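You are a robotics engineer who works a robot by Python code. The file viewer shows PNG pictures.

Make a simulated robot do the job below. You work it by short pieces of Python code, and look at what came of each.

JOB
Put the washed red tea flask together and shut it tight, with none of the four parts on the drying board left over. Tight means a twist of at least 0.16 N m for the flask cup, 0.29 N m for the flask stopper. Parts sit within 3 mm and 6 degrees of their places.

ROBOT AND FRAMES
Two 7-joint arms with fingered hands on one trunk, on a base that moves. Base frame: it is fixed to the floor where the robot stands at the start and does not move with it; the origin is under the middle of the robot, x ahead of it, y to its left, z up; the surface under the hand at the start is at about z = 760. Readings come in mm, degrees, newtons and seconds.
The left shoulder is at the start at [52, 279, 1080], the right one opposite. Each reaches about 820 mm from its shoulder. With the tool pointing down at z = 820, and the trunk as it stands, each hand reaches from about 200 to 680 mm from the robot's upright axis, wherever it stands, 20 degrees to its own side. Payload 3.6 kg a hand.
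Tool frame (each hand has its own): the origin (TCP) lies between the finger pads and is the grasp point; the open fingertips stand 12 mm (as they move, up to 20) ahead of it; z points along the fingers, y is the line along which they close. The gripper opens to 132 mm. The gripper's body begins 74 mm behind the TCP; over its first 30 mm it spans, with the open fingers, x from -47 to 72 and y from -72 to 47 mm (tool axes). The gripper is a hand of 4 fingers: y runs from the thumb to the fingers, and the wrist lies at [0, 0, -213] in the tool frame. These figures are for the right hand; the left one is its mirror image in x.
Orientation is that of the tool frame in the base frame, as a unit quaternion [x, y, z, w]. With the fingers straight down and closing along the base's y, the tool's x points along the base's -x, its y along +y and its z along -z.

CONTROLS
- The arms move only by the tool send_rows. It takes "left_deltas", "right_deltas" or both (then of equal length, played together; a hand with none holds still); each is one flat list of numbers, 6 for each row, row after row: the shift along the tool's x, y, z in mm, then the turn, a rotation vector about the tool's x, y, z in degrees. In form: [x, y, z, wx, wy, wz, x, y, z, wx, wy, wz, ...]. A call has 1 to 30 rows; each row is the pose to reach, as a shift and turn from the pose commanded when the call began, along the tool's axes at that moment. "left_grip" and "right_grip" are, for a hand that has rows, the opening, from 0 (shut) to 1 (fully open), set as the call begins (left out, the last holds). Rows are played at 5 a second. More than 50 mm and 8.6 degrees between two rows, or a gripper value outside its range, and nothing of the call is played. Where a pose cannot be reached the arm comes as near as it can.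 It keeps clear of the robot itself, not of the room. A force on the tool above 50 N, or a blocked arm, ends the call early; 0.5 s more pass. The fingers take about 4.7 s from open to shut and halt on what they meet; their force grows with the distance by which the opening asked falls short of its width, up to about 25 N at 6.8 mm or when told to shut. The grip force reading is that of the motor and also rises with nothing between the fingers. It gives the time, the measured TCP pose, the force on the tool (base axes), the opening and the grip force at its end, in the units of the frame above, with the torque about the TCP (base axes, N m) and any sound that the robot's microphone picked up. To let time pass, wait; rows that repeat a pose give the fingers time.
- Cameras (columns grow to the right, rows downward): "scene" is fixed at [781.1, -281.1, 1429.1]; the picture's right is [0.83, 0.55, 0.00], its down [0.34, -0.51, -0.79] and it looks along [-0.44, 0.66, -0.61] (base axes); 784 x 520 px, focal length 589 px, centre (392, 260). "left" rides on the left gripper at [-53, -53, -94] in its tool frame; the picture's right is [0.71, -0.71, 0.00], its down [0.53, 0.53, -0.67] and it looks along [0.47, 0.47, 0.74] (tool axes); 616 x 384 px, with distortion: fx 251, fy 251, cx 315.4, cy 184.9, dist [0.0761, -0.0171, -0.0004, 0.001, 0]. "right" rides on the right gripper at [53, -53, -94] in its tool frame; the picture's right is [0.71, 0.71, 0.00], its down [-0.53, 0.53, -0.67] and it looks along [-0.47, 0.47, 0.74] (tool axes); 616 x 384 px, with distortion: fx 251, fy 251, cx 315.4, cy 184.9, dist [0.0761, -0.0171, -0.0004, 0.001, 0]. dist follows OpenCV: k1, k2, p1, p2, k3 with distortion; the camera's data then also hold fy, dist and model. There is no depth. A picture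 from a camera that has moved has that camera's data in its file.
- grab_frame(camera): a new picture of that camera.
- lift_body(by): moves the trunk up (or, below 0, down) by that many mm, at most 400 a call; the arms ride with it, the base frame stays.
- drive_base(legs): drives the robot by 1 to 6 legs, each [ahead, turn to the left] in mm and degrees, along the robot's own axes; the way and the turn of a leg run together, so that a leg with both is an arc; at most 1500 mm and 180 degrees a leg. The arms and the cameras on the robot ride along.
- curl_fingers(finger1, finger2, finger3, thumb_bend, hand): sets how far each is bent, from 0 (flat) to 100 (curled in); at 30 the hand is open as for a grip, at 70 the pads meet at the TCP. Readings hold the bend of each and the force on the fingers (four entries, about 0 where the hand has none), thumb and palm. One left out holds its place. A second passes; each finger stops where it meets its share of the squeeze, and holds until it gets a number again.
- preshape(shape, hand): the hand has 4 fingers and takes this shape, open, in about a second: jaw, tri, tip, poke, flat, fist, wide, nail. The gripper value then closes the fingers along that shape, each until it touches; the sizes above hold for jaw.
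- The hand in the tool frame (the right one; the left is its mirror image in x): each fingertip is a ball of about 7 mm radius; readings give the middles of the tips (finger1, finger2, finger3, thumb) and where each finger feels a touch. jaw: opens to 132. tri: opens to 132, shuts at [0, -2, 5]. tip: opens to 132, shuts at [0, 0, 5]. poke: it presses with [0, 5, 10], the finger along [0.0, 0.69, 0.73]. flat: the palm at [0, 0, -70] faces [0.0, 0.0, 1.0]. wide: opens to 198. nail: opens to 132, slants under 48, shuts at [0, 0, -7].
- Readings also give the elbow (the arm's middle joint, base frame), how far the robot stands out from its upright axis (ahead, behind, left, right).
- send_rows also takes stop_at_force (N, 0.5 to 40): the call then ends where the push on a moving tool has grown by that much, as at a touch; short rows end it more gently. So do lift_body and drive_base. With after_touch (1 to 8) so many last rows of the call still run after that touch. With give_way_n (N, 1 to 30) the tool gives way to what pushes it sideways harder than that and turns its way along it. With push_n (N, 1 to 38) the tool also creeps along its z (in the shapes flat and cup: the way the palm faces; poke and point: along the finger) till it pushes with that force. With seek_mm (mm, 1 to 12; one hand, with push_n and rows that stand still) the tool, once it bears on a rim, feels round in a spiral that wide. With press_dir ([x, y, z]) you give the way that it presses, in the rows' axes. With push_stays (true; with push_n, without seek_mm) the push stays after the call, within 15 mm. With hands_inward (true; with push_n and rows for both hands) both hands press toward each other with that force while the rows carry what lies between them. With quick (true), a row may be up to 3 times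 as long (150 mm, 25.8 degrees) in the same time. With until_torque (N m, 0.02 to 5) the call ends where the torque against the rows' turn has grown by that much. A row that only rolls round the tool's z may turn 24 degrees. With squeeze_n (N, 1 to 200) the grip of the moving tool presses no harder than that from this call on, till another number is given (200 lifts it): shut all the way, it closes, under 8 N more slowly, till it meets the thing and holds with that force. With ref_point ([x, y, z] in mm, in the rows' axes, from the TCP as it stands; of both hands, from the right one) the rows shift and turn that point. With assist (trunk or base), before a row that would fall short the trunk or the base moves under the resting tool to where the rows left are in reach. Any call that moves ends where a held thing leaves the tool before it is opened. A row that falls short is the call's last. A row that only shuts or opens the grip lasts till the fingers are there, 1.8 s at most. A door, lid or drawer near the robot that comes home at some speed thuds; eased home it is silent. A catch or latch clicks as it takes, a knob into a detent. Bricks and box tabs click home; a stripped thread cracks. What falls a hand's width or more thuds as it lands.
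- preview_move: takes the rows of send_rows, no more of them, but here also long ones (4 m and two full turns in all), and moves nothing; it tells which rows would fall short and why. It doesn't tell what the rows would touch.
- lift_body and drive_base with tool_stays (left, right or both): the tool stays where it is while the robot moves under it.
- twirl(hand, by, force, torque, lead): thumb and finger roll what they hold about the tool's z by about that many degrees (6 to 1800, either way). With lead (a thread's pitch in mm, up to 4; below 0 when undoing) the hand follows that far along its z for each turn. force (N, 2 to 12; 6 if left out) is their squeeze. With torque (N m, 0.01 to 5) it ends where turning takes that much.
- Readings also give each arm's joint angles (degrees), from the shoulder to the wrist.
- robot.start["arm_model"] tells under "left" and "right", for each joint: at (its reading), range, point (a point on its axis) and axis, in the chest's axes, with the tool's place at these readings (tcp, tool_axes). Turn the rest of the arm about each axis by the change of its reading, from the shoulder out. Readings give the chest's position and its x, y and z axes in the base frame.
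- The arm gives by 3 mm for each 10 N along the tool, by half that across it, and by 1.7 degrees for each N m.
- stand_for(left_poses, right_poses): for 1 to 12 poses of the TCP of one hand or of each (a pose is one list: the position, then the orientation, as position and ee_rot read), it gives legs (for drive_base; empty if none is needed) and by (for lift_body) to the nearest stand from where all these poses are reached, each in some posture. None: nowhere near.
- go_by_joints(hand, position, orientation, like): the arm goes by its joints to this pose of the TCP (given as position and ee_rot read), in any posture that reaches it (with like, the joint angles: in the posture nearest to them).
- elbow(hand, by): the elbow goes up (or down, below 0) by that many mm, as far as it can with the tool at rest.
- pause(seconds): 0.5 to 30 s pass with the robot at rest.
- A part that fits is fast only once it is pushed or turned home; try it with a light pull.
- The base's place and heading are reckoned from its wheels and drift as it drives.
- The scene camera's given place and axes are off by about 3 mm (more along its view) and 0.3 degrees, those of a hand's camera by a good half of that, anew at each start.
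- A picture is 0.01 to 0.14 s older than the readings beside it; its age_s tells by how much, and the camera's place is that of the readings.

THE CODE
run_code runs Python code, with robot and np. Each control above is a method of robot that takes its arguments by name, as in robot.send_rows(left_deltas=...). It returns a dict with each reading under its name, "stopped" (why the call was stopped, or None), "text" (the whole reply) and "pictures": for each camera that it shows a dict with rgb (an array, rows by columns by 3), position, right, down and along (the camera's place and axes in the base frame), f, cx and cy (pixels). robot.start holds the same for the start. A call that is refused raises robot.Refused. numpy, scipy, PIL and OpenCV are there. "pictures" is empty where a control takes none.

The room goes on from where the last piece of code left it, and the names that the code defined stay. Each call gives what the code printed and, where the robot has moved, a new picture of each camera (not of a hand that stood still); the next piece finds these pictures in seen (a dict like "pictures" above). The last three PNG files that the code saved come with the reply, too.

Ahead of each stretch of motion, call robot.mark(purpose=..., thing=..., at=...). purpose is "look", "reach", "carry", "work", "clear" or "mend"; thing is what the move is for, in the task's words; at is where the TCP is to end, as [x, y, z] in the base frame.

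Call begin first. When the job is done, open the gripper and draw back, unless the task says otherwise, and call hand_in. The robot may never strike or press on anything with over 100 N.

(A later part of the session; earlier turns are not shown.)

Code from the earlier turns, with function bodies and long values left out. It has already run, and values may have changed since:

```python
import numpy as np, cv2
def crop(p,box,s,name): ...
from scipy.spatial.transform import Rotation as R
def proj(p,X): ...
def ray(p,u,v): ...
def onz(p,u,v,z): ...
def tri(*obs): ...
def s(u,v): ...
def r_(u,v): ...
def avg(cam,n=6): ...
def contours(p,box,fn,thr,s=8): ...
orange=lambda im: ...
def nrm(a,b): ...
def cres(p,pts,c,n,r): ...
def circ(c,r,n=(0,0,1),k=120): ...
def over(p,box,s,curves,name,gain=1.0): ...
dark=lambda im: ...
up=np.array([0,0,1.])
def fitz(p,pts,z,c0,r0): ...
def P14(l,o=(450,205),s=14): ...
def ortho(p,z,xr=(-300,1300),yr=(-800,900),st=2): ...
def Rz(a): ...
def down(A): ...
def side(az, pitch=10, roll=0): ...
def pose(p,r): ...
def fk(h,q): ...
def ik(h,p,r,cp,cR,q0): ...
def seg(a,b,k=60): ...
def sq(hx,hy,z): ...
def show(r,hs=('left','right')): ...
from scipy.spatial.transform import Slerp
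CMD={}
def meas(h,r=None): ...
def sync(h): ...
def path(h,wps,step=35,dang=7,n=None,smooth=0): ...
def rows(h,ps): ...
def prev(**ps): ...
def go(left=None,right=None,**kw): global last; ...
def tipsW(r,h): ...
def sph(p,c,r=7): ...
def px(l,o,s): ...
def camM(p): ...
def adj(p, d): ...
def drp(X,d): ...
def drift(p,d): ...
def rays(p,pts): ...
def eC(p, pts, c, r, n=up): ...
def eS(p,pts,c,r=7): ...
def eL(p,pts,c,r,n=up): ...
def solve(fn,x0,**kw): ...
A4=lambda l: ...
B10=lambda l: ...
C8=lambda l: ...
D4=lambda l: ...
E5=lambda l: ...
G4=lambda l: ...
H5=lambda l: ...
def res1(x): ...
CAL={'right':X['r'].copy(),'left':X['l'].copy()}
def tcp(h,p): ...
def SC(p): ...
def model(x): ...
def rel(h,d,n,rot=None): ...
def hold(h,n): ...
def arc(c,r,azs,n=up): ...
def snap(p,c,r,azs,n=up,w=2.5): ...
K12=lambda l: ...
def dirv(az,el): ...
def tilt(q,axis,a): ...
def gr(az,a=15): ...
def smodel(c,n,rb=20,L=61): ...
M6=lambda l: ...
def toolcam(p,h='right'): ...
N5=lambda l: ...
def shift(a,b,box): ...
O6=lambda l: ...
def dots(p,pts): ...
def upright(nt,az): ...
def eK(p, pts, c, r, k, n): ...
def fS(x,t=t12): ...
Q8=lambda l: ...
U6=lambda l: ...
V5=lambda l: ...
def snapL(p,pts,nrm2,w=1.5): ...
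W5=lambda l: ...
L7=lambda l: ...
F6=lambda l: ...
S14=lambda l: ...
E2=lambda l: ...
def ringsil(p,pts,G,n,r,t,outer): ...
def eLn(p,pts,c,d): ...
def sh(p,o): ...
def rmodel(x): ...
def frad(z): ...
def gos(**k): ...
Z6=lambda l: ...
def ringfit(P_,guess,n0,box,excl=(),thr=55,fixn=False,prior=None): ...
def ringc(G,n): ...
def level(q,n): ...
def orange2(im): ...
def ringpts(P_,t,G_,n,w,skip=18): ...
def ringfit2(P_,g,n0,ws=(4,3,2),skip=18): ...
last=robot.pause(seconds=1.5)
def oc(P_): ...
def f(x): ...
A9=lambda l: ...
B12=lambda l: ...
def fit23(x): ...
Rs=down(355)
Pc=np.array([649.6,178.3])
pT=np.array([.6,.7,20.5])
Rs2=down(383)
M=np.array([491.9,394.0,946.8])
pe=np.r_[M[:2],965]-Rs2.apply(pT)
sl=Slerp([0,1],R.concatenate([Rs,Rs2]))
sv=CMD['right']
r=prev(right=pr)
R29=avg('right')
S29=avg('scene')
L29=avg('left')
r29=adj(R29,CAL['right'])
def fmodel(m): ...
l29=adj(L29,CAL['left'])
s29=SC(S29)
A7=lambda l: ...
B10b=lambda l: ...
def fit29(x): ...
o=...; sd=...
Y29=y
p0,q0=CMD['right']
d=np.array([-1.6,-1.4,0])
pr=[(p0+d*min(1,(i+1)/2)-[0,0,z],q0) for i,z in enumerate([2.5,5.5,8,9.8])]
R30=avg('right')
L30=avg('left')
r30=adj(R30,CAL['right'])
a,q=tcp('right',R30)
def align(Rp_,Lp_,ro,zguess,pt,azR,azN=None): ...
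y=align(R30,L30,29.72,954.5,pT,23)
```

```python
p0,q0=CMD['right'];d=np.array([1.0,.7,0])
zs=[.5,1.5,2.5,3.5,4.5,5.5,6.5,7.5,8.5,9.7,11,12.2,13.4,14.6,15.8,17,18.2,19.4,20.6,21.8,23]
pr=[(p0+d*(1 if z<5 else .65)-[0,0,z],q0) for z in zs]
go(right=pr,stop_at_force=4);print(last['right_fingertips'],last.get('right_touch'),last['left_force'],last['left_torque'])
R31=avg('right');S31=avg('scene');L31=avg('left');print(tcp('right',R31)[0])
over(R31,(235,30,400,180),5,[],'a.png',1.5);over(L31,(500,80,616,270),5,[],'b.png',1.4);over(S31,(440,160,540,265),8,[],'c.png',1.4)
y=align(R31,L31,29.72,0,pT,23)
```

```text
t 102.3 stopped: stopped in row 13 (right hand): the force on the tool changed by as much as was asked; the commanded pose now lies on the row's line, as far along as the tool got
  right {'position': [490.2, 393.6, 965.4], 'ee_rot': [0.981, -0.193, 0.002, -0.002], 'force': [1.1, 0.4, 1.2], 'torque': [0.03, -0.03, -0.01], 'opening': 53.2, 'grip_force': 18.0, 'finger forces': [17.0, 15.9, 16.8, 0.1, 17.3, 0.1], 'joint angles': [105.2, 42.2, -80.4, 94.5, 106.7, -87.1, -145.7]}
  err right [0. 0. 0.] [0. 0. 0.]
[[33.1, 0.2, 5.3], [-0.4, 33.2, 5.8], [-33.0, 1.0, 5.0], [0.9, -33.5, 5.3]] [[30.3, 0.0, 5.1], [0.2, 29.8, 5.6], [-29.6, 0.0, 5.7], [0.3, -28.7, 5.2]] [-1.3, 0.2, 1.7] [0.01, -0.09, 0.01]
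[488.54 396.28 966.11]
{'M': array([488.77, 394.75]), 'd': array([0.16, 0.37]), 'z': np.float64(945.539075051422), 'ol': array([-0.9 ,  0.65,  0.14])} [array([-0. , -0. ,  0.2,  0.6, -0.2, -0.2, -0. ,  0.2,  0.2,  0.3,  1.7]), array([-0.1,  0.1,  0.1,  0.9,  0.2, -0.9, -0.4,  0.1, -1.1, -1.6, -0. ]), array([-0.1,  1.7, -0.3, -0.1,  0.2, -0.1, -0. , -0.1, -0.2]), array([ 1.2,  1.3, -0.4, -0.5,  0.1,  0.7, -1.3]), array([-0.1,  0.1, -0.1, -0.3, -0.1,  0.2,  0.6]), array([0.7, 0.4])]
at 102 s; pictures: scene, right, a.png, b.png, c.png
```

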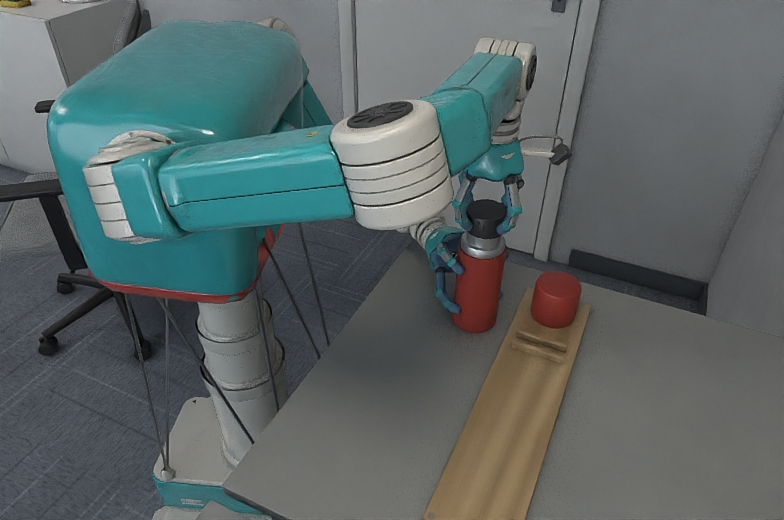

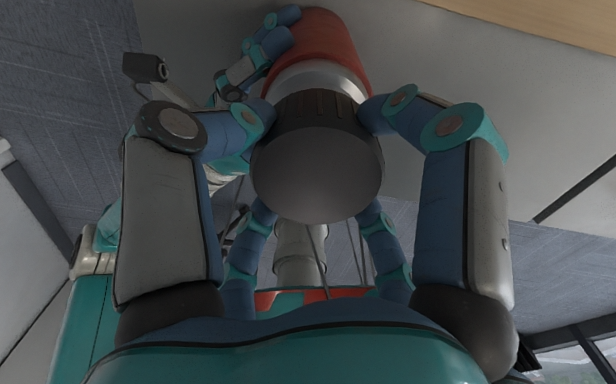

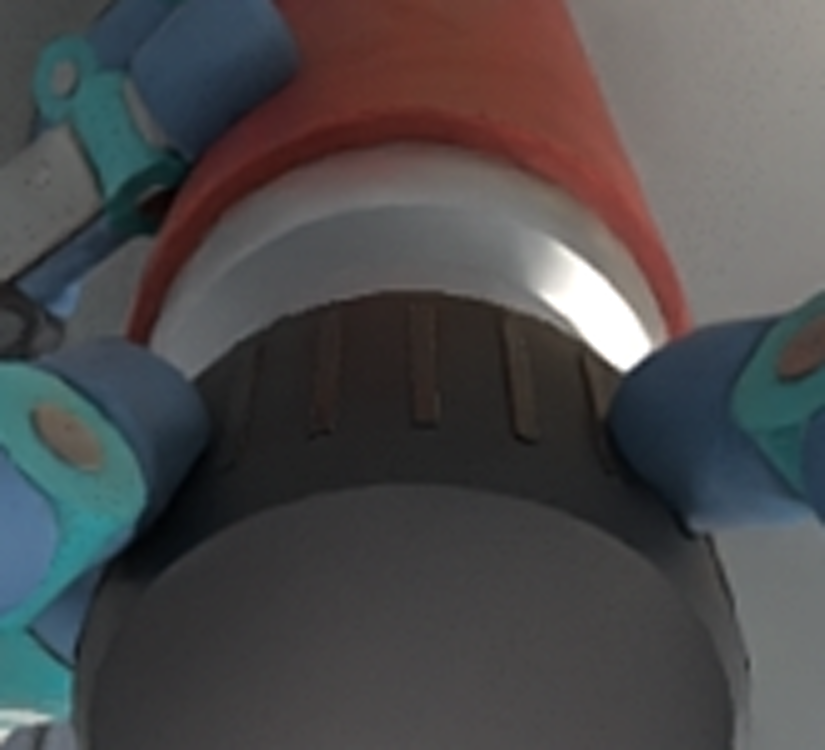

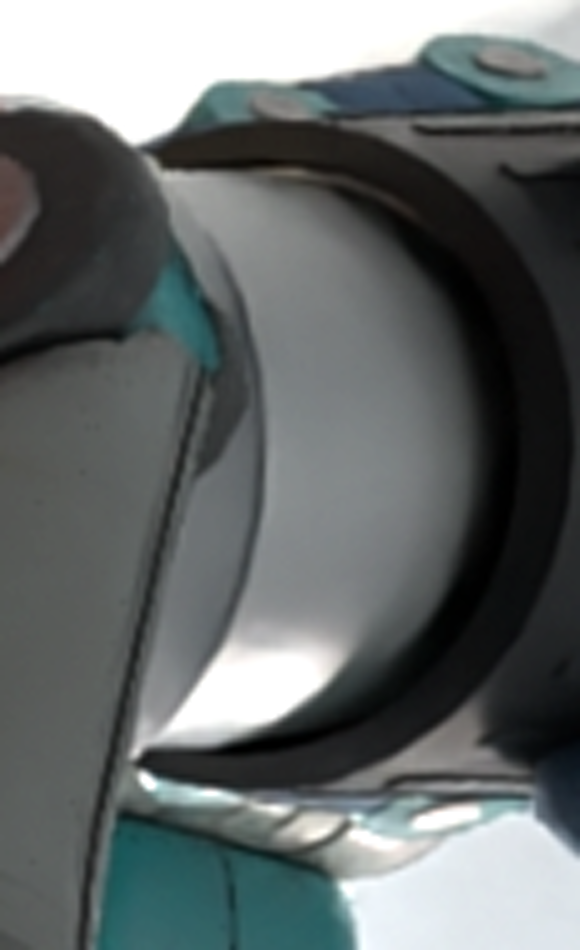

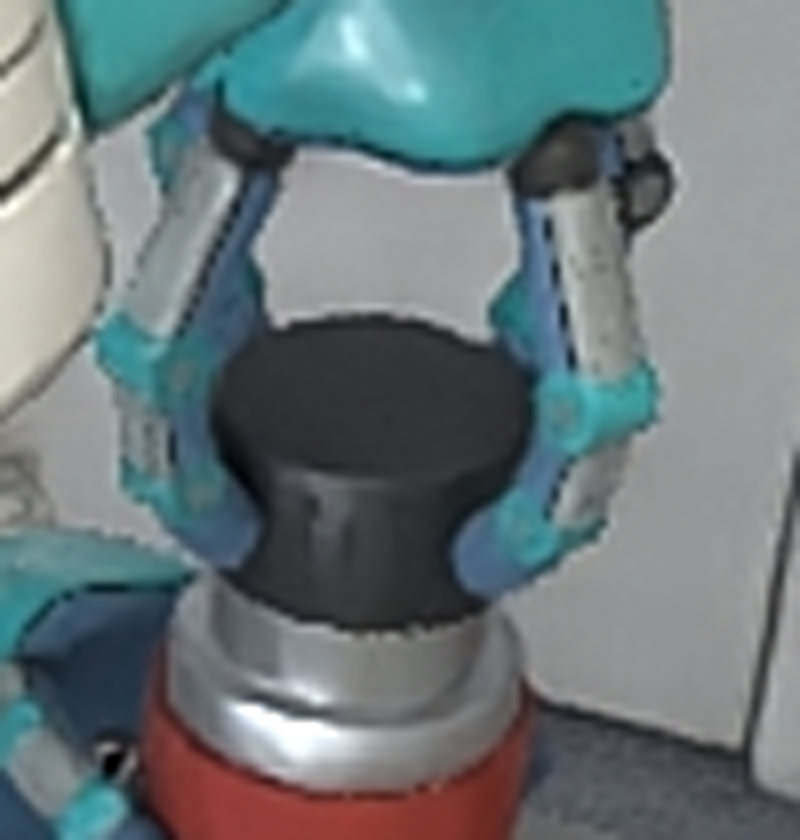

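```python
robot.mark(purpose='work',thing='flask stopper',at=[490.5,394.2,958])
go(right=hold('right',6),push_n=6);print(last['text'])
R32=avg('right');L32=avg('left');print(tcp('right',R32)[0]);over(L32,(500,80,616,270),5,[],'b.png',1.4)
```

```text
t 104.0 stopped: None
  right {'position': [489.9, 393.7, 965.2], 'ee_rot': [0.981, -0.192, 0.003, -0.002], 'force': [0.9, -1.3, 6.1], 'torque': [0.04, -0.01, -0.02], 'opening': 53.2, 'grip_force': 18.2, 'finger forces': [17.5, 16.4, 16.8, 0.0, 17.7, 0.1], 'joint angles': [105.1, 42.2, -80.3, 94.5, 106.6, -87.0, -145.7]}
  err right [0. 0. 0.] [0. 0. 0.]
clock: 104.0
left_position: [488.6, 394.3, 841.1]
left_ee_rot: [0.557, -0.429, 0.705, -0.097]
left_force: [-1.4, 1.2, 0.9]
left_mean force: [-0.88, 0.88, 1.08]
left_torque: [-0.04, -0.06, -0.04]
left_opening: 95.7
left_grip_force: 22.2
left_shape: jaw
left_bend: [41.0, 41.0, 41.0, 42.0]
left_finger forces: [23.2, 22.6, 22.1, 0.0, 21.9, 0.0]
left_fingertips: [[-53.2, -0.7, 6.7], [0.0, 55.1, 5.9], [54.5, 0.4, 5.7], [0.6, -56.0, 6.2]]
left_touch: [[-51.8, 1.8, 3.5], [-2.2, 51.8, 5.0], [51.0, -1.7, 5.1], [1.8, -53.7, 4.0]]
left_joint angles: [23.0, 12.1, -42.8, 102.0, -138.3, 16.2, 26.2]
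left_elbow: [40.4, 607.2, 788.5]
right_position: [489.9, 393.7, 965.2]
right_ee_rot: [0.981, -0.192, 0.003, -0.002]
right_force: [0.9, -1.3, 6.1]
right_mean force: [1.6, -0.91, 4.93]
right_torque: [0.04, -0.01, -0.02]
right_opening: 53.2
right_grip_force: 18.2
right_shape: jaw
right_bend: [54.0, 54.0, 55.0, 54.0]
right_finger forces: [17.5, 16.4, 16.8, 0.0, 17.7, 0.1]
right_fingertips: [[33.1, 0.2, 5.3], [-0.4, 33.2, 5.8], [-33.0, 1.0, 5.0], [0.9, -33.5, 5.3]]
right_touch: [[29.4, -0.2, 5.2], [0.1, 30.1, 5.3], [-28.7, -0.1, 5.0], [-0.4, -29.3, 4.9]]
right_joint angles: [105.1, 42.2, -80.3, 94.5, 106.6, -87.0, -145.7]
right_elbow: [522.1, 107.0, 1184.4]
right joints allow a turn about the tool's z of: [350.0, -20.0]
trunk travel left (down, up): [-348.0, 327.0]
robot x, y, heading: [51.0, 249.9, 28.8]
stands out: [560.0, 260.0, 383.0, 414.0]
chest position: [62.6, 254.8, 1070.6]
chest axes: [[0.8749, 0.48, -0.064], [-0.481, 0.8767, 0.0], [0.0561, 0.0308, 0.9979]]
[488.35 396.36 965.91]
at 104 s; pictures: scene, b.png
```

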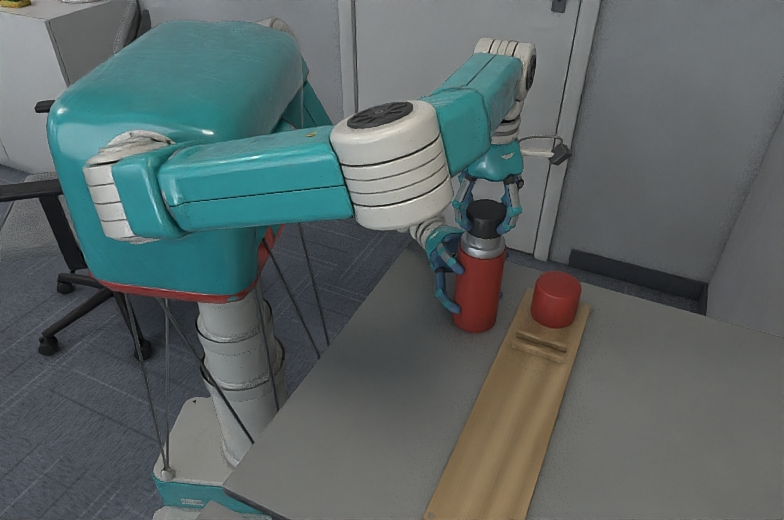

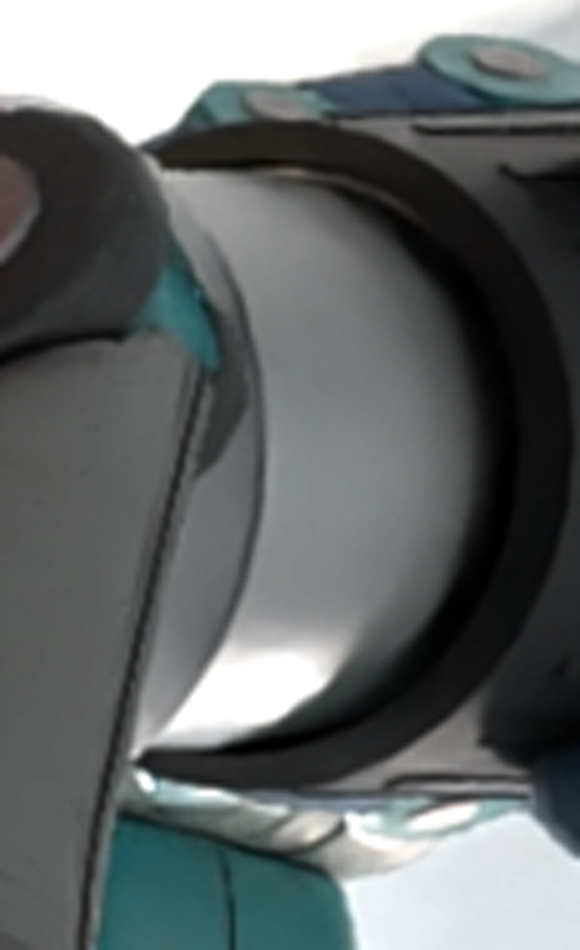

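```python
def turn(total,step,c=(.4,.4,0),**kw):
    p0,q0=CMD['right'];c=np.array(c,float);n=int(round(abs(total)/step));pr=[]
    for a in np.linspace(0,total,n+1)[1:]:
        q=q0*Rz(a);pr.append((p0+q0.apply(c)-q.apply(c),q))
    m0=meas('right');go(right=pr,**kw);m1=meas('right')
    print('  turned',round((m0[1].inv()*m1[1]).as_rotvec(degrees=True)[2],1),'dz',round(m1[0][2]-m0[0][2],1),'left',last['left_force'],last['left_torque'],last['left_position'],[l for l in last['text'].split('\n') if 'allow' in l])
    return last
turn(160,8,push_n=5,until_torque=.15);print(last.get('right_touch'))
R33=avg('right');L33=avg('left');print(tcp('right',R33)[0]);over(L33,(500,80,616,270),5,[],'b.png',1.4)
```

```text
t 108.5 stopped: None
  right {'position': [490.9, 392.7, 962.0], 'ee_rot': [0.018, 1.0, -0.002, 0.0], 'force': [1.4, -1.9, 4.9], 'torque': [-0.05, 0.01, 0.08], 'opening': 53.2, 'grip_force': 18.2, 'finger forces': [17.3, 15.8, 17.6, 0.0, 18.6, 0.0], 'joint angles': [111.3, 42.6, -89.3, 94.2, 112.3, -80.9, 11.7]}
  err right [0. 0. 0.] [0. 0. 0.]
  turned 159.9 dz -3.2 left [-0.7, 2.5, 0.3] [-0.05, -0.1, -0.04] [488.5, 394.4, 841.1] ["right joints allow a turn about the tool's z of: [190.0, -180.0]"]
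[[29.9, -0.7, 5.0], [0.3, 29.7, 4.6], [-29.6, -0.2, 4.8], [0.3, -29.2, 5.3]]
[490.69 391.95 962.26]
at 109 s; pictures: scene, right, b.png
```

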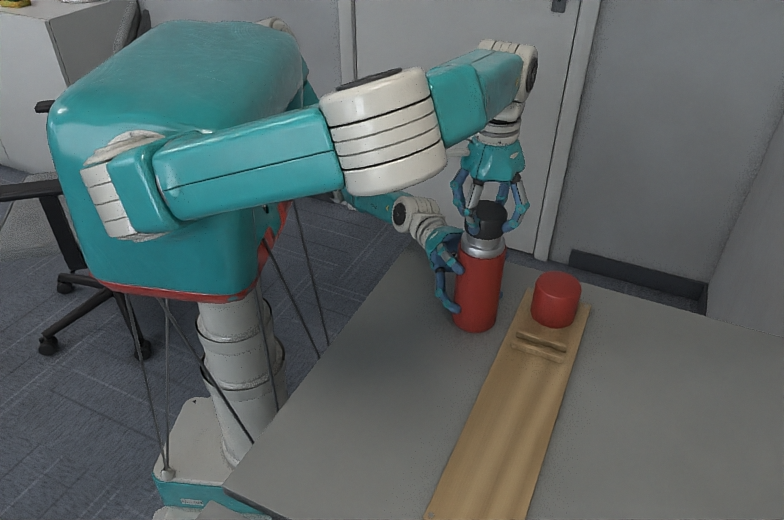

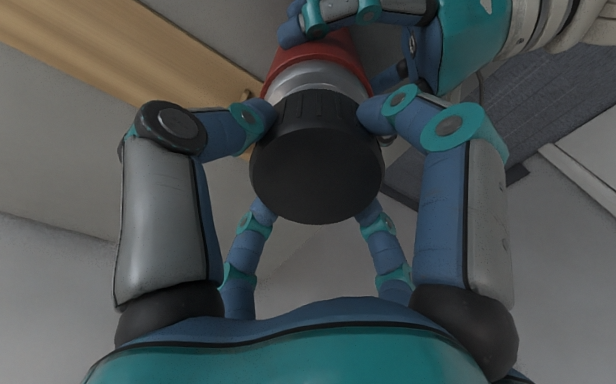

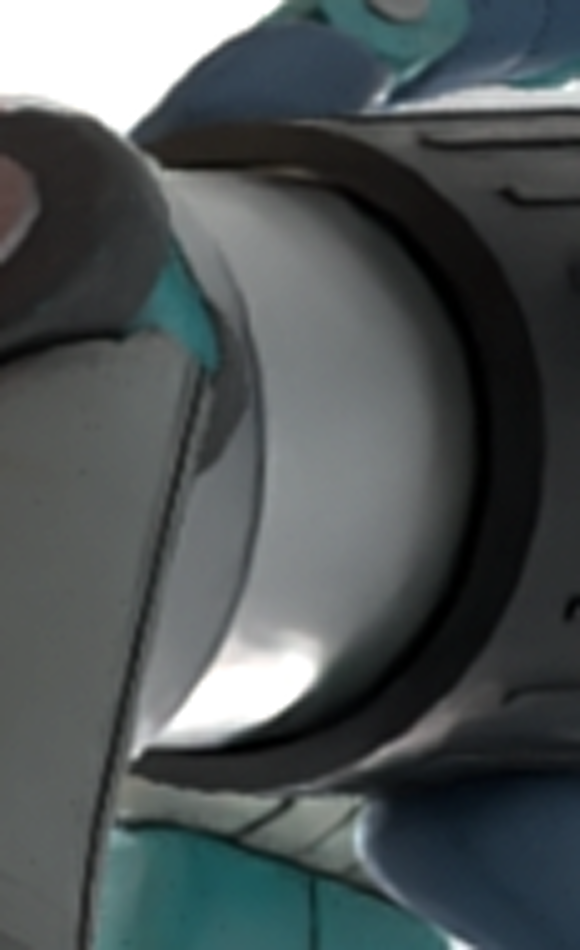

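```python
turn(168,7,c=(.2,.3,0),push_n=5,until_torque=.14);print(last.get('right_touch'))
R34=avg('right');L34=avg('left');print(tcp('right',R34)[0]);over(L34,(500,80,616,270),5,[],'b.png',1.4)
```

```text
t 113.8 stopped: None
  right {'position': [489.5, 394.1, 960.3], 'ee_rot': [0.996, 0.089, 0.0, -0.001], 'force': [1.2, -0.5, 3.9], 'torque': [-0.02, -0.02, 0.07], 'opening': 53.2, 'grip_force': 17.9, 'finger forces': [18.0, 16.0, 17.0, 0.1, 17.7, 0.0], 'joint angles': [123.6, 41.0, -106.9, 94.6, 124.2, -68.8, 173.5]}
  err right [0. 0. 0.] [0. 0. 0.]
  turned 167.7 dz -1.7 left [-0.6, 0.4, -0.4] [-0.06, -0.04, -0.04] [488.6, 394.1, 841.1] ["right joints allow a turn about the tool's z of: [20.0, -350.0]"]
[[29.4, 0.1, 5.4], [0.6, 30.0, 4.6], [-28.9, 0.4, 4.6], [0.5, -28.7, 5.3]]
[487.2  394.23 960.8 ]
at 114 s; pictures: scene, right, b.png
```

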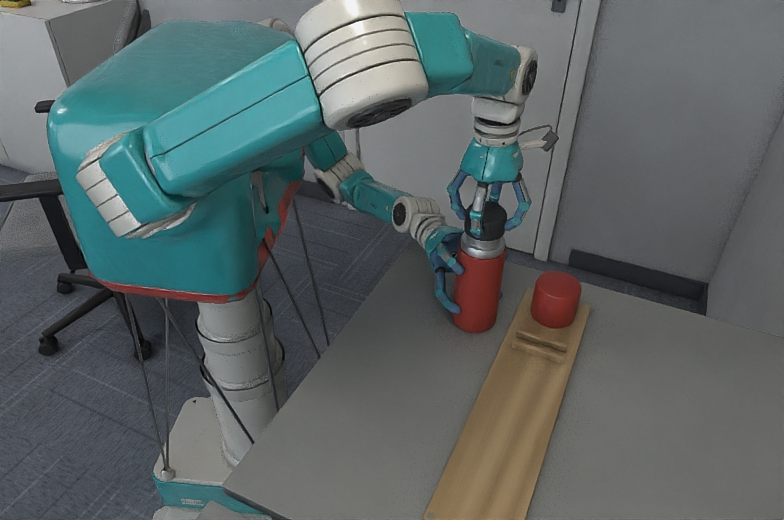

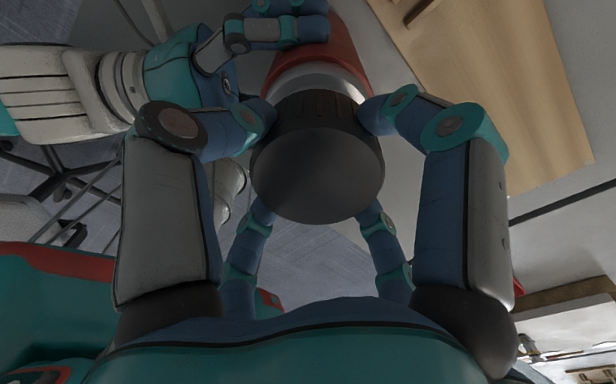

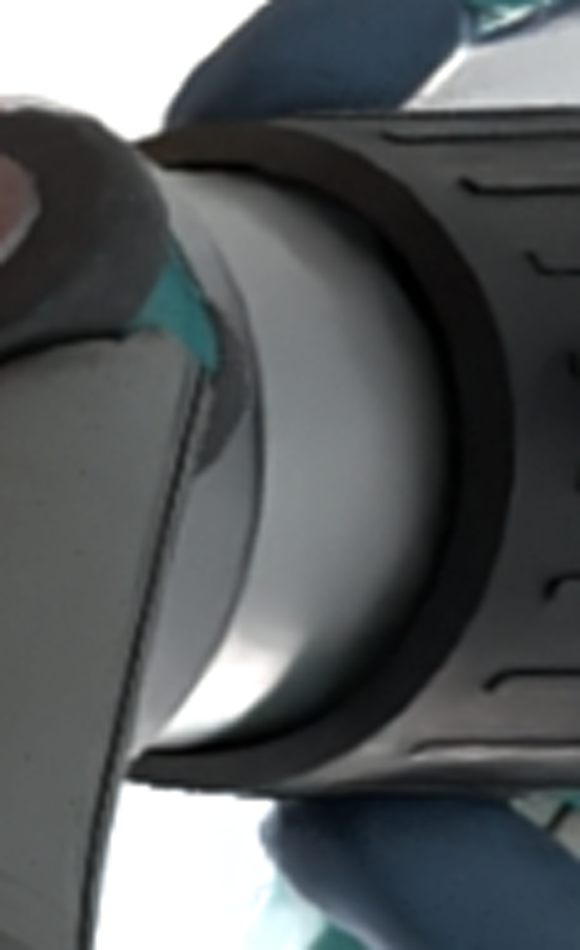

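```python
def roll(total,step=22,**kw):
    global last
    n=int(np.ceil(abs(total)/step));d=[]
    for a in np.linspace(0,total,n+1)[1:]:d+=[0,0,0,0,0,float(a)]
    last=robot.send_rows(right_deltas=d,**kw);show(last,['right']);sync('right');assert not last['stopped']
gos(right=hold('right',1),right_grip=68/132);assert max(last['right_finger forces'])<1
roll(-290)
gos(right=hold('right',3),right_grip=0.0,squeeze_n=20);print(last['right_fingertips'],last.get('right_touch'),last.get('right_mean force'))
T=np.array(last['right_touch']);cc=((T[0,0]+T[2,0])/2,(T[1,1]+T[3,1])/2,0);print(cc)
turn(161,7,c=cc,push_n=4,until_torque=.2);print(last.get('right_touch'))
R35=avg('right');L35=avg('left');print(tcp('right',R35)[0]);over(L35,(500,80,616,270),5,[],'b.png',1.4)
```

```text
t 115.3 stopped: None
  right {'position': [489.4, 394.6, 958.6], 'ee_rot': [0.996, 0.089, 0.0, 0.0], 'force': [0.6, -0.9, 0.5], 'torque': [-0.01, -0.01, -0.01], 'opening': 68.0, 'grip_force': 0.1, 'finger forces': [0.1, 0.1, 0.0, 0.0, 0.0, 0.1], 'joint angles': [125.3, 40.1, -109.8, 94.5, 126.3, -66.9, 172.2]}
  err right [-0.1  0.5 -1.7] [-0.11 -0.01  0.  ]
t 119.0 stopped: None
  right {'position': [488.9, 393.4, 958.9], 'ee_rot': [0.866, -0.501, 0.002, 0.001], 'force': [0.3, 0.4, 0.3], 'torque': [0.03, 0.0, 0.03], 'opening': 68.0, 'grip_force': 0.1, 'finger forces': [0.1, 0.2, 0.0, 0.1, 0.0, 0.1], 'joint angles': [101.0, 41.1, -75.5, 94.6, 103.2, -90.5, -106.6]}
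t 120.9 stopped: None
  right {'position': [489.7, 393.6, 958.0], 'ee_rot': [0.866, -0.501, 0.002, 0.001], 'force': [0.4, 0.9, -0.3], 'torque': [0.01, -0.01, 0.05], 'opening': 55.0, 'grip_force': 20.1, 'finger forces': [17.9, 17.2, 16.6, 0.0, 18.7, 0.0], 'joint angles': [101.0, 41.1, -75.5, 94.5, 103.1, -90.5, -106.7]}
  err right [ 0.8  0.2 -0.9] [0. 0. 0.]
[[34.1, 0.1, 4.7], [-0.5, 32.4, 4.9], [-32.4, -0.3, 4.1], [-0.2, -33.5, 5.6]] [[31.2, 0.2, 5.2], [-1.1, 29.4, 4.9], [-29.0, -0.4, 3.1], [0.0, -29.7, 4.7]] [0.39, 0.02, 0.03]
(np.float64(1.0999999999999996), np.float64(-0.15000000000000036), 0)
t 126.0 stopped: None
  right {'position': [490.5, 392.4, 957.6], 'ee_rot': [0.35, 0.937, -0.001, -0.001], 'force': [2.2, 1.5, 3.5], 'torque': [0.01, 0.0, 0.04], 'opening': 55.0, 'grip_force': 19.9, 'finger forces': [18.3, 18.5, 17.7, 0.1, 18.9, 0.1], 'joint angles': [105.6, 42.4, -82.6, 94.7, 107.4, -85.0, 52.5]}
  err right [0. 0. 0.] [0. 0. 0.]
  turned 160.9 dz -0.4 left [-1.2, -0.4, 0.8] [0.01, -0.08, -0.08] [488.6, 394.0, 841.1] ["right joints allow a turn about the tool's z of: [150.0, -220.0]"]
[[29.8, 0.5, 4.7], [0.2, 28.6, 5.5], [-28.7, 0.2, 4.5], [-0.2, -29.4, 5.5]]
[488.98 393.03 957.94]
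at 126 s; pictures: scene, right, b.png
```

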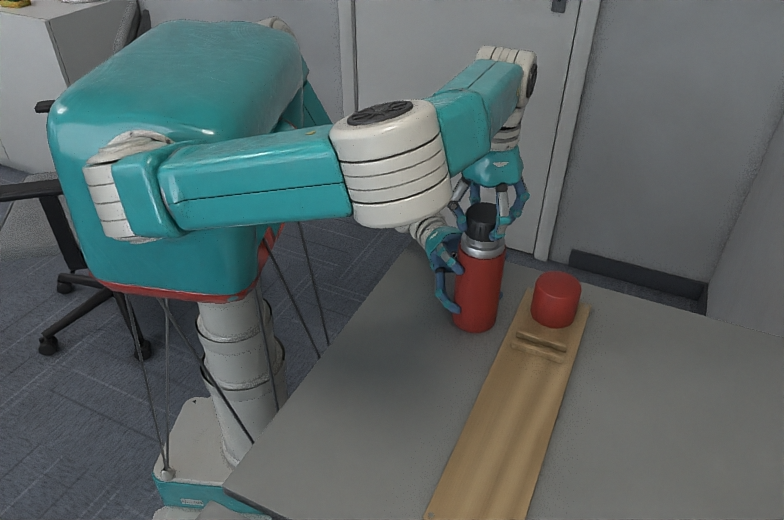

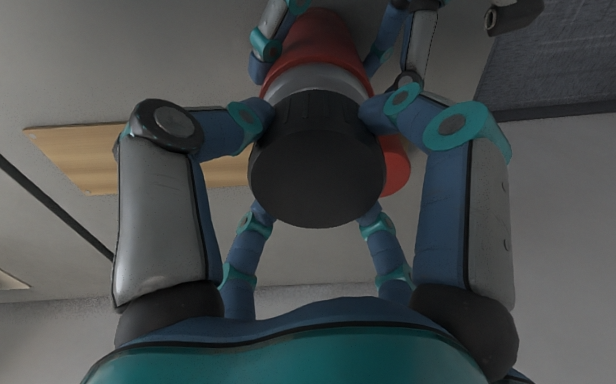

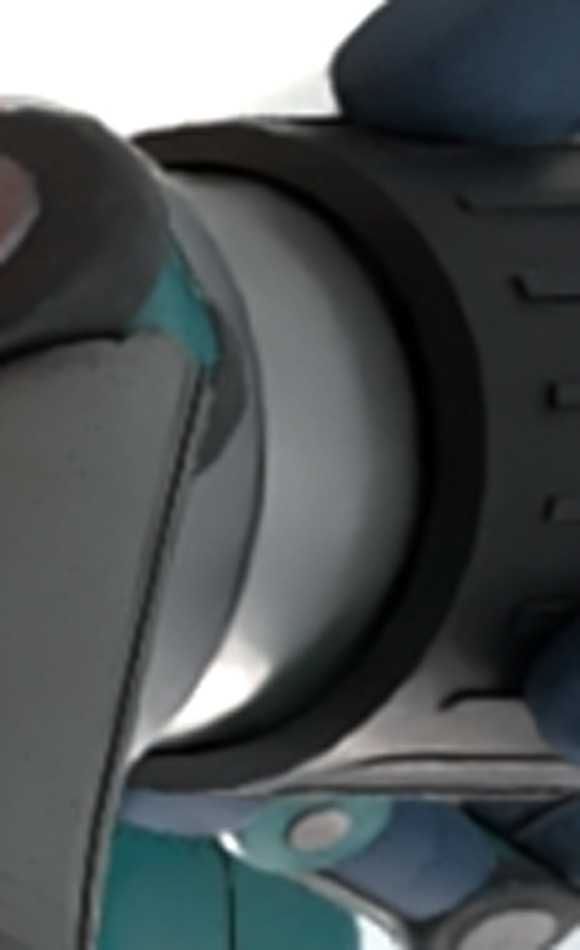

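```python
turn(126,7,c=(.4,-.2,0),push_n=4,until_torque=.15);print(last.get('right_touch'))
R36=avg('right');L36=avg('left');print(tcp('right',R36)[0]);over(L36,(500,80,616,270),5,[],'b.png',1.4)
```

```text
t 130.1 stopped: None
  right {'position': [489.1, 392.5, 953.7], 'ee_rot': [0.994, 0.112, 0.002, 0.002], 'force': [-1.5, -0.4, 4.1], 'torque': [0.08, 0.04, 0.1], 'opening': 55.0, 'grip_force': 19.7, 'finger forces': [18.7, 18.0, 17.9, 0.0, 19.2, 0.1], 'joint angles': [119.0, 41.7, -101.3, 95.0, 119.2, -72.2, 173.7]}
  err right [0. 0. 0.] [0. 0. 0.]
  turned 126.2 dz -3.9 left [-1.2, 0.1, 1.1] [0.01, 0.0, 0.0] [488.8, 394.1, 841.2] ["right joints allow a turn about the tool's z of: [30.0, -350.0]"]
[[30.3, 0.3, 4.5], [0.9, 29.0, 5.1], [-29.3, 0.8, 3.4], [-0.4, -29.4, 4.8]]
[487.79 394.76 956.16]
at 130 s; pictures: scene, right, b.png
```

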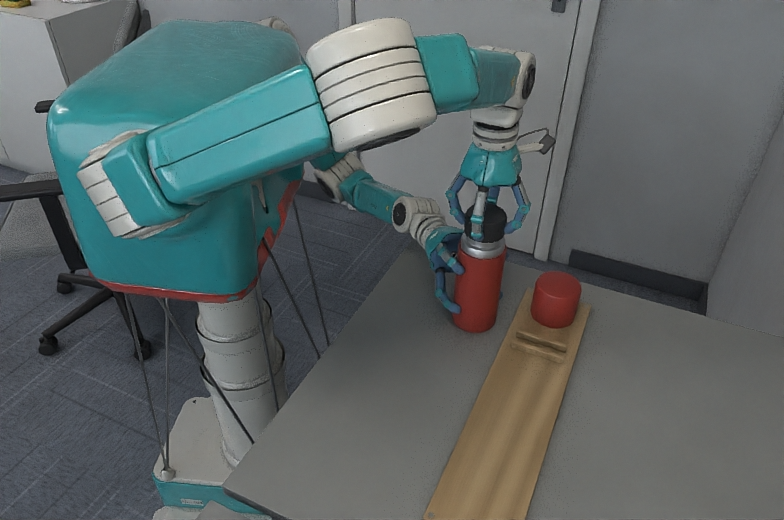

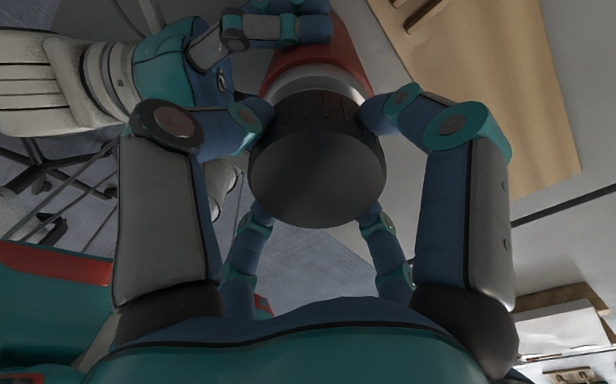

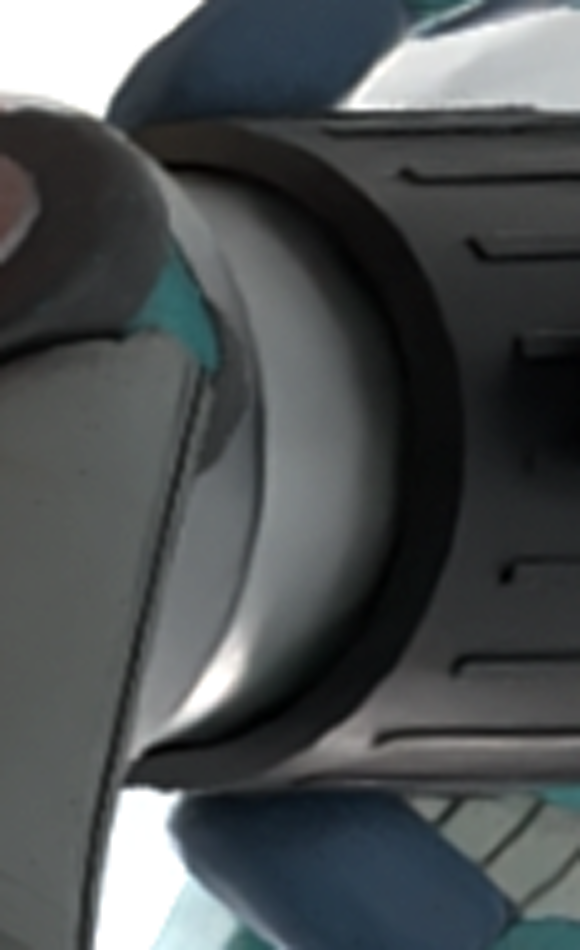

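```python
gos(right=hold('right',1),right_grip=68/132);assert max(last['right_finger forces'])<1
roll(-305)
gos(right=hold('right',3),right_grip=0.0,squeeze_n=20);print(last['right_fingertips'],last.get('right_touch'),last.get('right_mean force'))
T=np.array(last['right_touch']);cc=((T[0,0]+T[2,0])/4+.2,(T[1,1]+T[3,1])/4,0);print(cc)
turn(168,7,c=cc,push_n=4,until_torque=.2);print(last.get('right_touch'))
R37=avg('right');L37=avg('left');print(tcp('right',R37)[0]);over(L37,(500,80,616,270),5,[],'b.png',1.4)
```

```text
t 132.0 stopped: None
  right {'position': [489.5, 392.7, 953.5], 'ee_rot': [0.994, 0.113, 0.002, 0.003], 'force': [-0.4, 0.8, 0.4], 'torque': [-0.02, -0.04, -0.01], 'opening': 68.2, 'grip_force': 0.1, 'finger forces': [0.0, 0.0, 0.0, 0.0, 0.1, 0.0], 'joint angles': [119.1, 41.6, -101.5, 94.8, 119.3, -72.2, 173.5]}
  err right [ 0.4  0.2 -0.2] [-0.11 -0.01  0.11]
t 135.3 stopped: None
  right {'position': [489.0, 393.9, 951.8], 'ee_rot': [0.934, -0.357, -0.001, -0.001], 'force': [0.1, 0.2, -0.4], 'torque': [0.02, 0.01, -0.02], 'opening': 68.2, 'grip_force': 0.0, 'finger forces': [0.0, 0.0, 0.0, 0.1, 0.1, 0.0], 'joint angles': [97.1, 40.5, -71.5, 95.2, 99.9, -92.9, -124.1]}
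t 137.2 stopped: None
  right {'position': [489.2, 393.9, 951.4], 'ee_rot': [0.933, -0.359, 0.001, 0.0], 'force': [0.0, 0.0, -0.7], 'torque': [-0.02, -0.01, -0.02], 'opening': 56.8, 'grip_force': 19.6, 'finger forces': [17.1, 16.9, 16.7, 0.0, 17.8, 0.1], 'joint angles': [97.1, 40.5, -71.5, 95.3, 99.8, -92.8, -123.8]}
  err right [ 0.2  0.  -0.4] [-0.19 -0.17 -0.26]
[[33.7, -0.9, 5.3], [0.8, 31.9, 3.3], [-32.8, 0.2, 4.1], [0.4, -34.3, 3.8]] [[30.7, -1.0, 4.9], [0.2, 28.5, 4.7], [-30.0, -0.7, 4.9], [0.8, -31.0, 4.2]] [0.17, 0.14, -0.09]
(np.float64(0.37499999999999983), np.float64(-0.625), 0)
t 142.5 stopped: None
  right {'position': [491.4, 394.6, 948.3], 'ee_rot': [0.261, 0.965, 0.001, 0.001], 'force': [1.1, 2.2, 3.3], 'torque': [-0.01, 0.01, 0.01], 'opening': 56.5, 'grip_force': 20.1, 'finger forces': [18.7, 17.4, 17.3, 0.0, 17.3, 0.0], 'joint angles': [100.2, 41.4, -76.4, 95.1, 102.5, -89.0, 43.5]}
  err right [0. 0. 0.] [0. 0. 0.]
  turned 168.2 dz -3.1 left [-1.0, -1.8, 0.8] [0.01, -0.07, -0.05] [488.8, 393.8, 841.1] ["right joints allow a turn about the tool's z of: [130.0, -210.0]"]
[[29.9, -0.4, 4.3], [0.7, 30.3, 5.0], [-30.3, -0.7, 4.5], [-0.1, -30.8, 4.2]]
[489.35 392.09 947.89]
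at 142 s; pictures: scene, right, b.png
```

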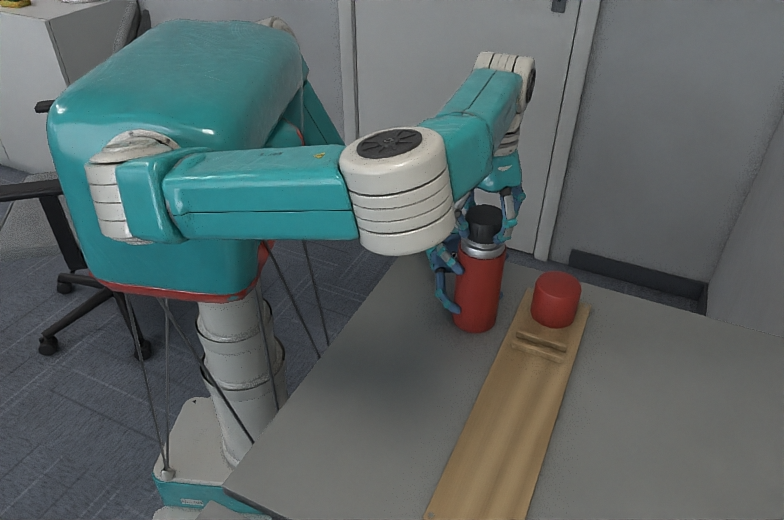

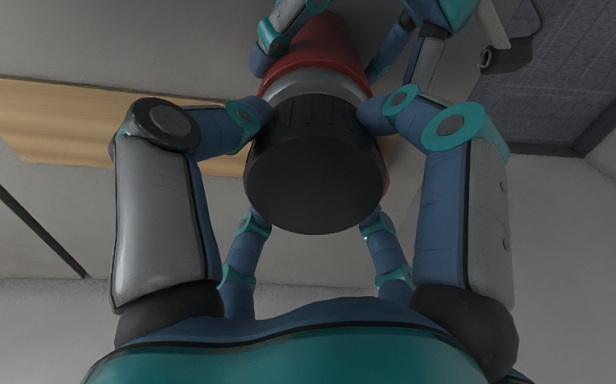

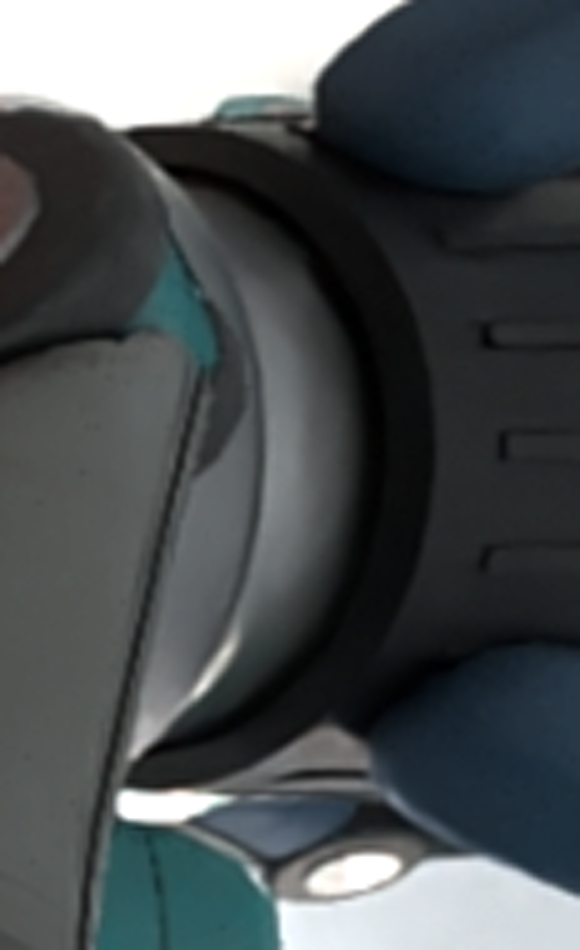

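```python
turn(126,7,c=(.1,-.4,0),push_n=3,until_torque=.17);print(last.get('right_touch'))
R38=avg('right');L38=avg('left');print(tcp('right',R38)[0]);over(L38,(500,80,616,270),5,[],'b.png',1.4)
```

```text
t 146.6 stopped: None
  right {'position': [491.2, 393.3, 946.9], 'ee_rot': [0.978, 0.208, 0.001, 0.0], 'force': [-1.2, -0.5, 1.3], 'torque': [0.02, 0.03, 0.08], 'opening': 56.5, 'grip_force': 20.2, 'finger forces': [18.2, 17.9, 18.1, 0.0, 18.0, 0.0], 'joint angles': [104.5, 42.3, -82.7, 95.4, 106.1, -84.4, 168.3]}
  err right [0. 0. 0.] [0. 0. 0.]
  turned 125.7 dz -1.4 left [0.6, 0.2, 0.0] [-0.01, -0.05, -0.08] [489.0, 394.1, 841.1] ["right joints allow a turn about the tool's z of: [0.0, -340.0]"]
[[30.3, 0.3, 5.6], [-0.2, 28.8, 5.0], [-29.3, -0.3, 3.9], [0.0, -31.0, 4.4]]
[488.24 393.55 948.48]
at 147 s; pictures: scene, right, b.png
```

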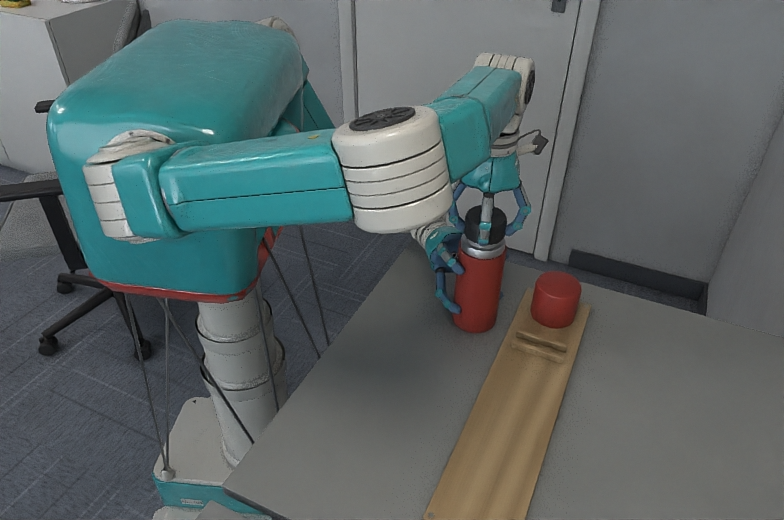

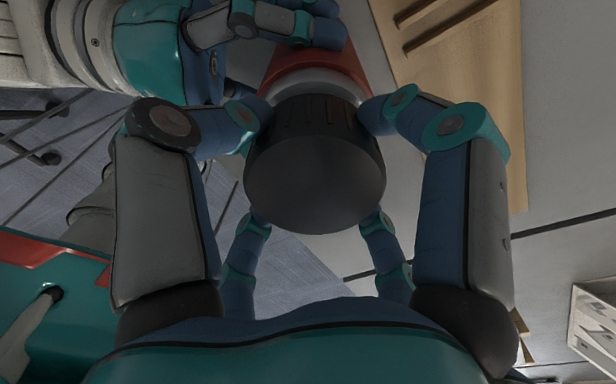

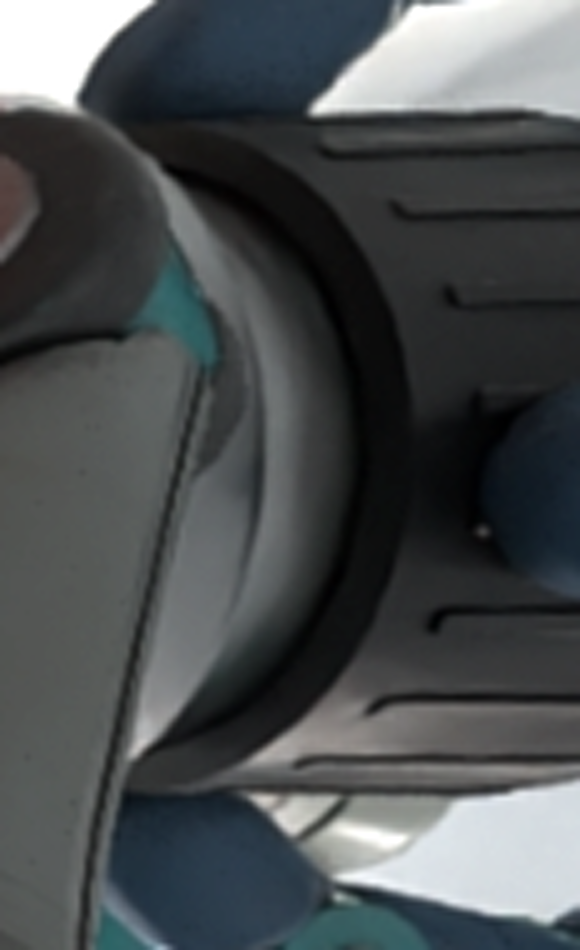

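```python
gos(right=hold('right',1),right_grip=68/132);assert max(last['right_finger forces'])<1
d=[0,0,-3.5,0,0,-8, 0,0,-7,0,0,-16]
for a in np.linspace(-16,-290,14)[1:]:d+=[0,0,-7,0,0,float(a)]
last=robot.send_rows(right_deltas=d);show(last,['right']);sync('right');assert not last['stopped']
gos(right=hold('right',3),right_grip=0.0,squeeze_n=20);print(last['right_fingertips'],last.get('right_touch'),last.get('right_mean force'))
T=np.array(last['right_touch']);cc=((T[0,0]+T[2,0])/4+.2,(T[1,1]+T[3,1])/4,0);print(cc)
turn(168,6,c=cc,push_n=4,until_torque=.2);print(last.get('right_touch'))
R39=avg('right');L39=avg('left');print(tcp('right',R39)[0]);over(L39,(500,80,616,270),5,[],'b.png',1.4)
```

```text
t 148.1 stopped: None
  right {'position': [491.5, 391.4, 945.8], 'ee_rot': [0.978, 0.208, 0.001, 0.001], 'force': [-0.3, 0.2, 0.3], 'torque': [0.0, -0.02, 0.01], 'opening': 67.6, 'grip_force': 0.2, 'finger forces': [0.0, 0.0, 0.0, 0.0, 0.1, 0.1], 'joint angles': [104.5, 42.3, -82.7, 95.6, 106.0, -84.3, 168.4]}
  err right [ 0.3 -1.9 -1.1] [-0.11 -0.02 -0.  ]
t 151.6 stopped: None
  right {'position': [490.6, 391.4, 955.0], 'ee_rot': [0.92, -0.392, 0.0, 0.001], 'force': [0.3, -0.9, 0.4], 'torque': [0.0, -0.02, 0.0], 'opening': 67.6, 'grip_force': 0.2, 'finger forces': [0.0, 0.0, 0.0, 0.0, 0.0, 0.0], 'joint angles': [93.0, 39.0, -65.2, 94.9, 96.4, -98.2, -119.4]}
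t 153.5 stopped: None
  right {'position': [490.7, 391.7, 954.5], 'ee_rot': [0.919, -0.395, 0.001, 0.0], 'force': [-0.4, 1.9, -0.1], 'torque': [0.03, 0.0, -0.05], 'opening': 54.1, 'grip_force': 20.0, 'finger forces': [16.6, 17.6, 18.4, 0.0, 19.9, 0.0], 'joint angles': [92.9, 39.0, -65.2, 95.0, 96.3, -98.0, -119.1]}
  err right [ 0.1  0.3 -0.5] [ 0.06 -0.15 -0.36]
[[32.9, 0.2, 5.0], [0.4, 32.5, 5.2], [-34.5, 0.5, 4.6], [-0.2, -34.2, 5.1]] [[28.0, 0.8, 5.2], [-0.3, 29.6, 4.5], [-31.0, 0.5, 5.2], [0.2, -29.6, 5.2]] [-0.05, 0.61, 0.3]
(np.float64(-0.55), np.float64(0.0), 0)
t 154.5 stopped: stopped in row 3 (right hand): the torque grew by the amount asked; the commanded pose is now the measured one
  right {'position': [490.7, 392.6, 954.5], 'ee_rot': [0.898, -0.44, 0.0, 0.0], 'force': [0.6, 1.3, 0.8], 'torque': [0.0, -0.03, -0.17], 'opening': 54.0, 'grip_force': 20.1, 'finger forces': [17.6, 19.0, 19.4, 0.0, 20.7, 0.0], 'joint angles': [92.7, 39.0, -65.0, 95.2, 96.1, -98.0, -113.2]}
  err right [0. 0. 0.] [0. 0. 0.]
  turned 5.7 dz 0.0 left [0.3, -1.5, 1.5] [0.02, -0.07, 0.14] [488.9, 393.8, 841.1] ["right joints allow a turn about the tool's z of: [290.0, -50.0]"]
[[28.7, 0.0, 5.0], [0.6, 29.1, 5.7], [-30.8, 0.3, 4.6], [-0.4, -30.9, 4.4]]
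[489.83 393.33 953.6 ]
at 154 s; pictures: scene, right, b.png
```

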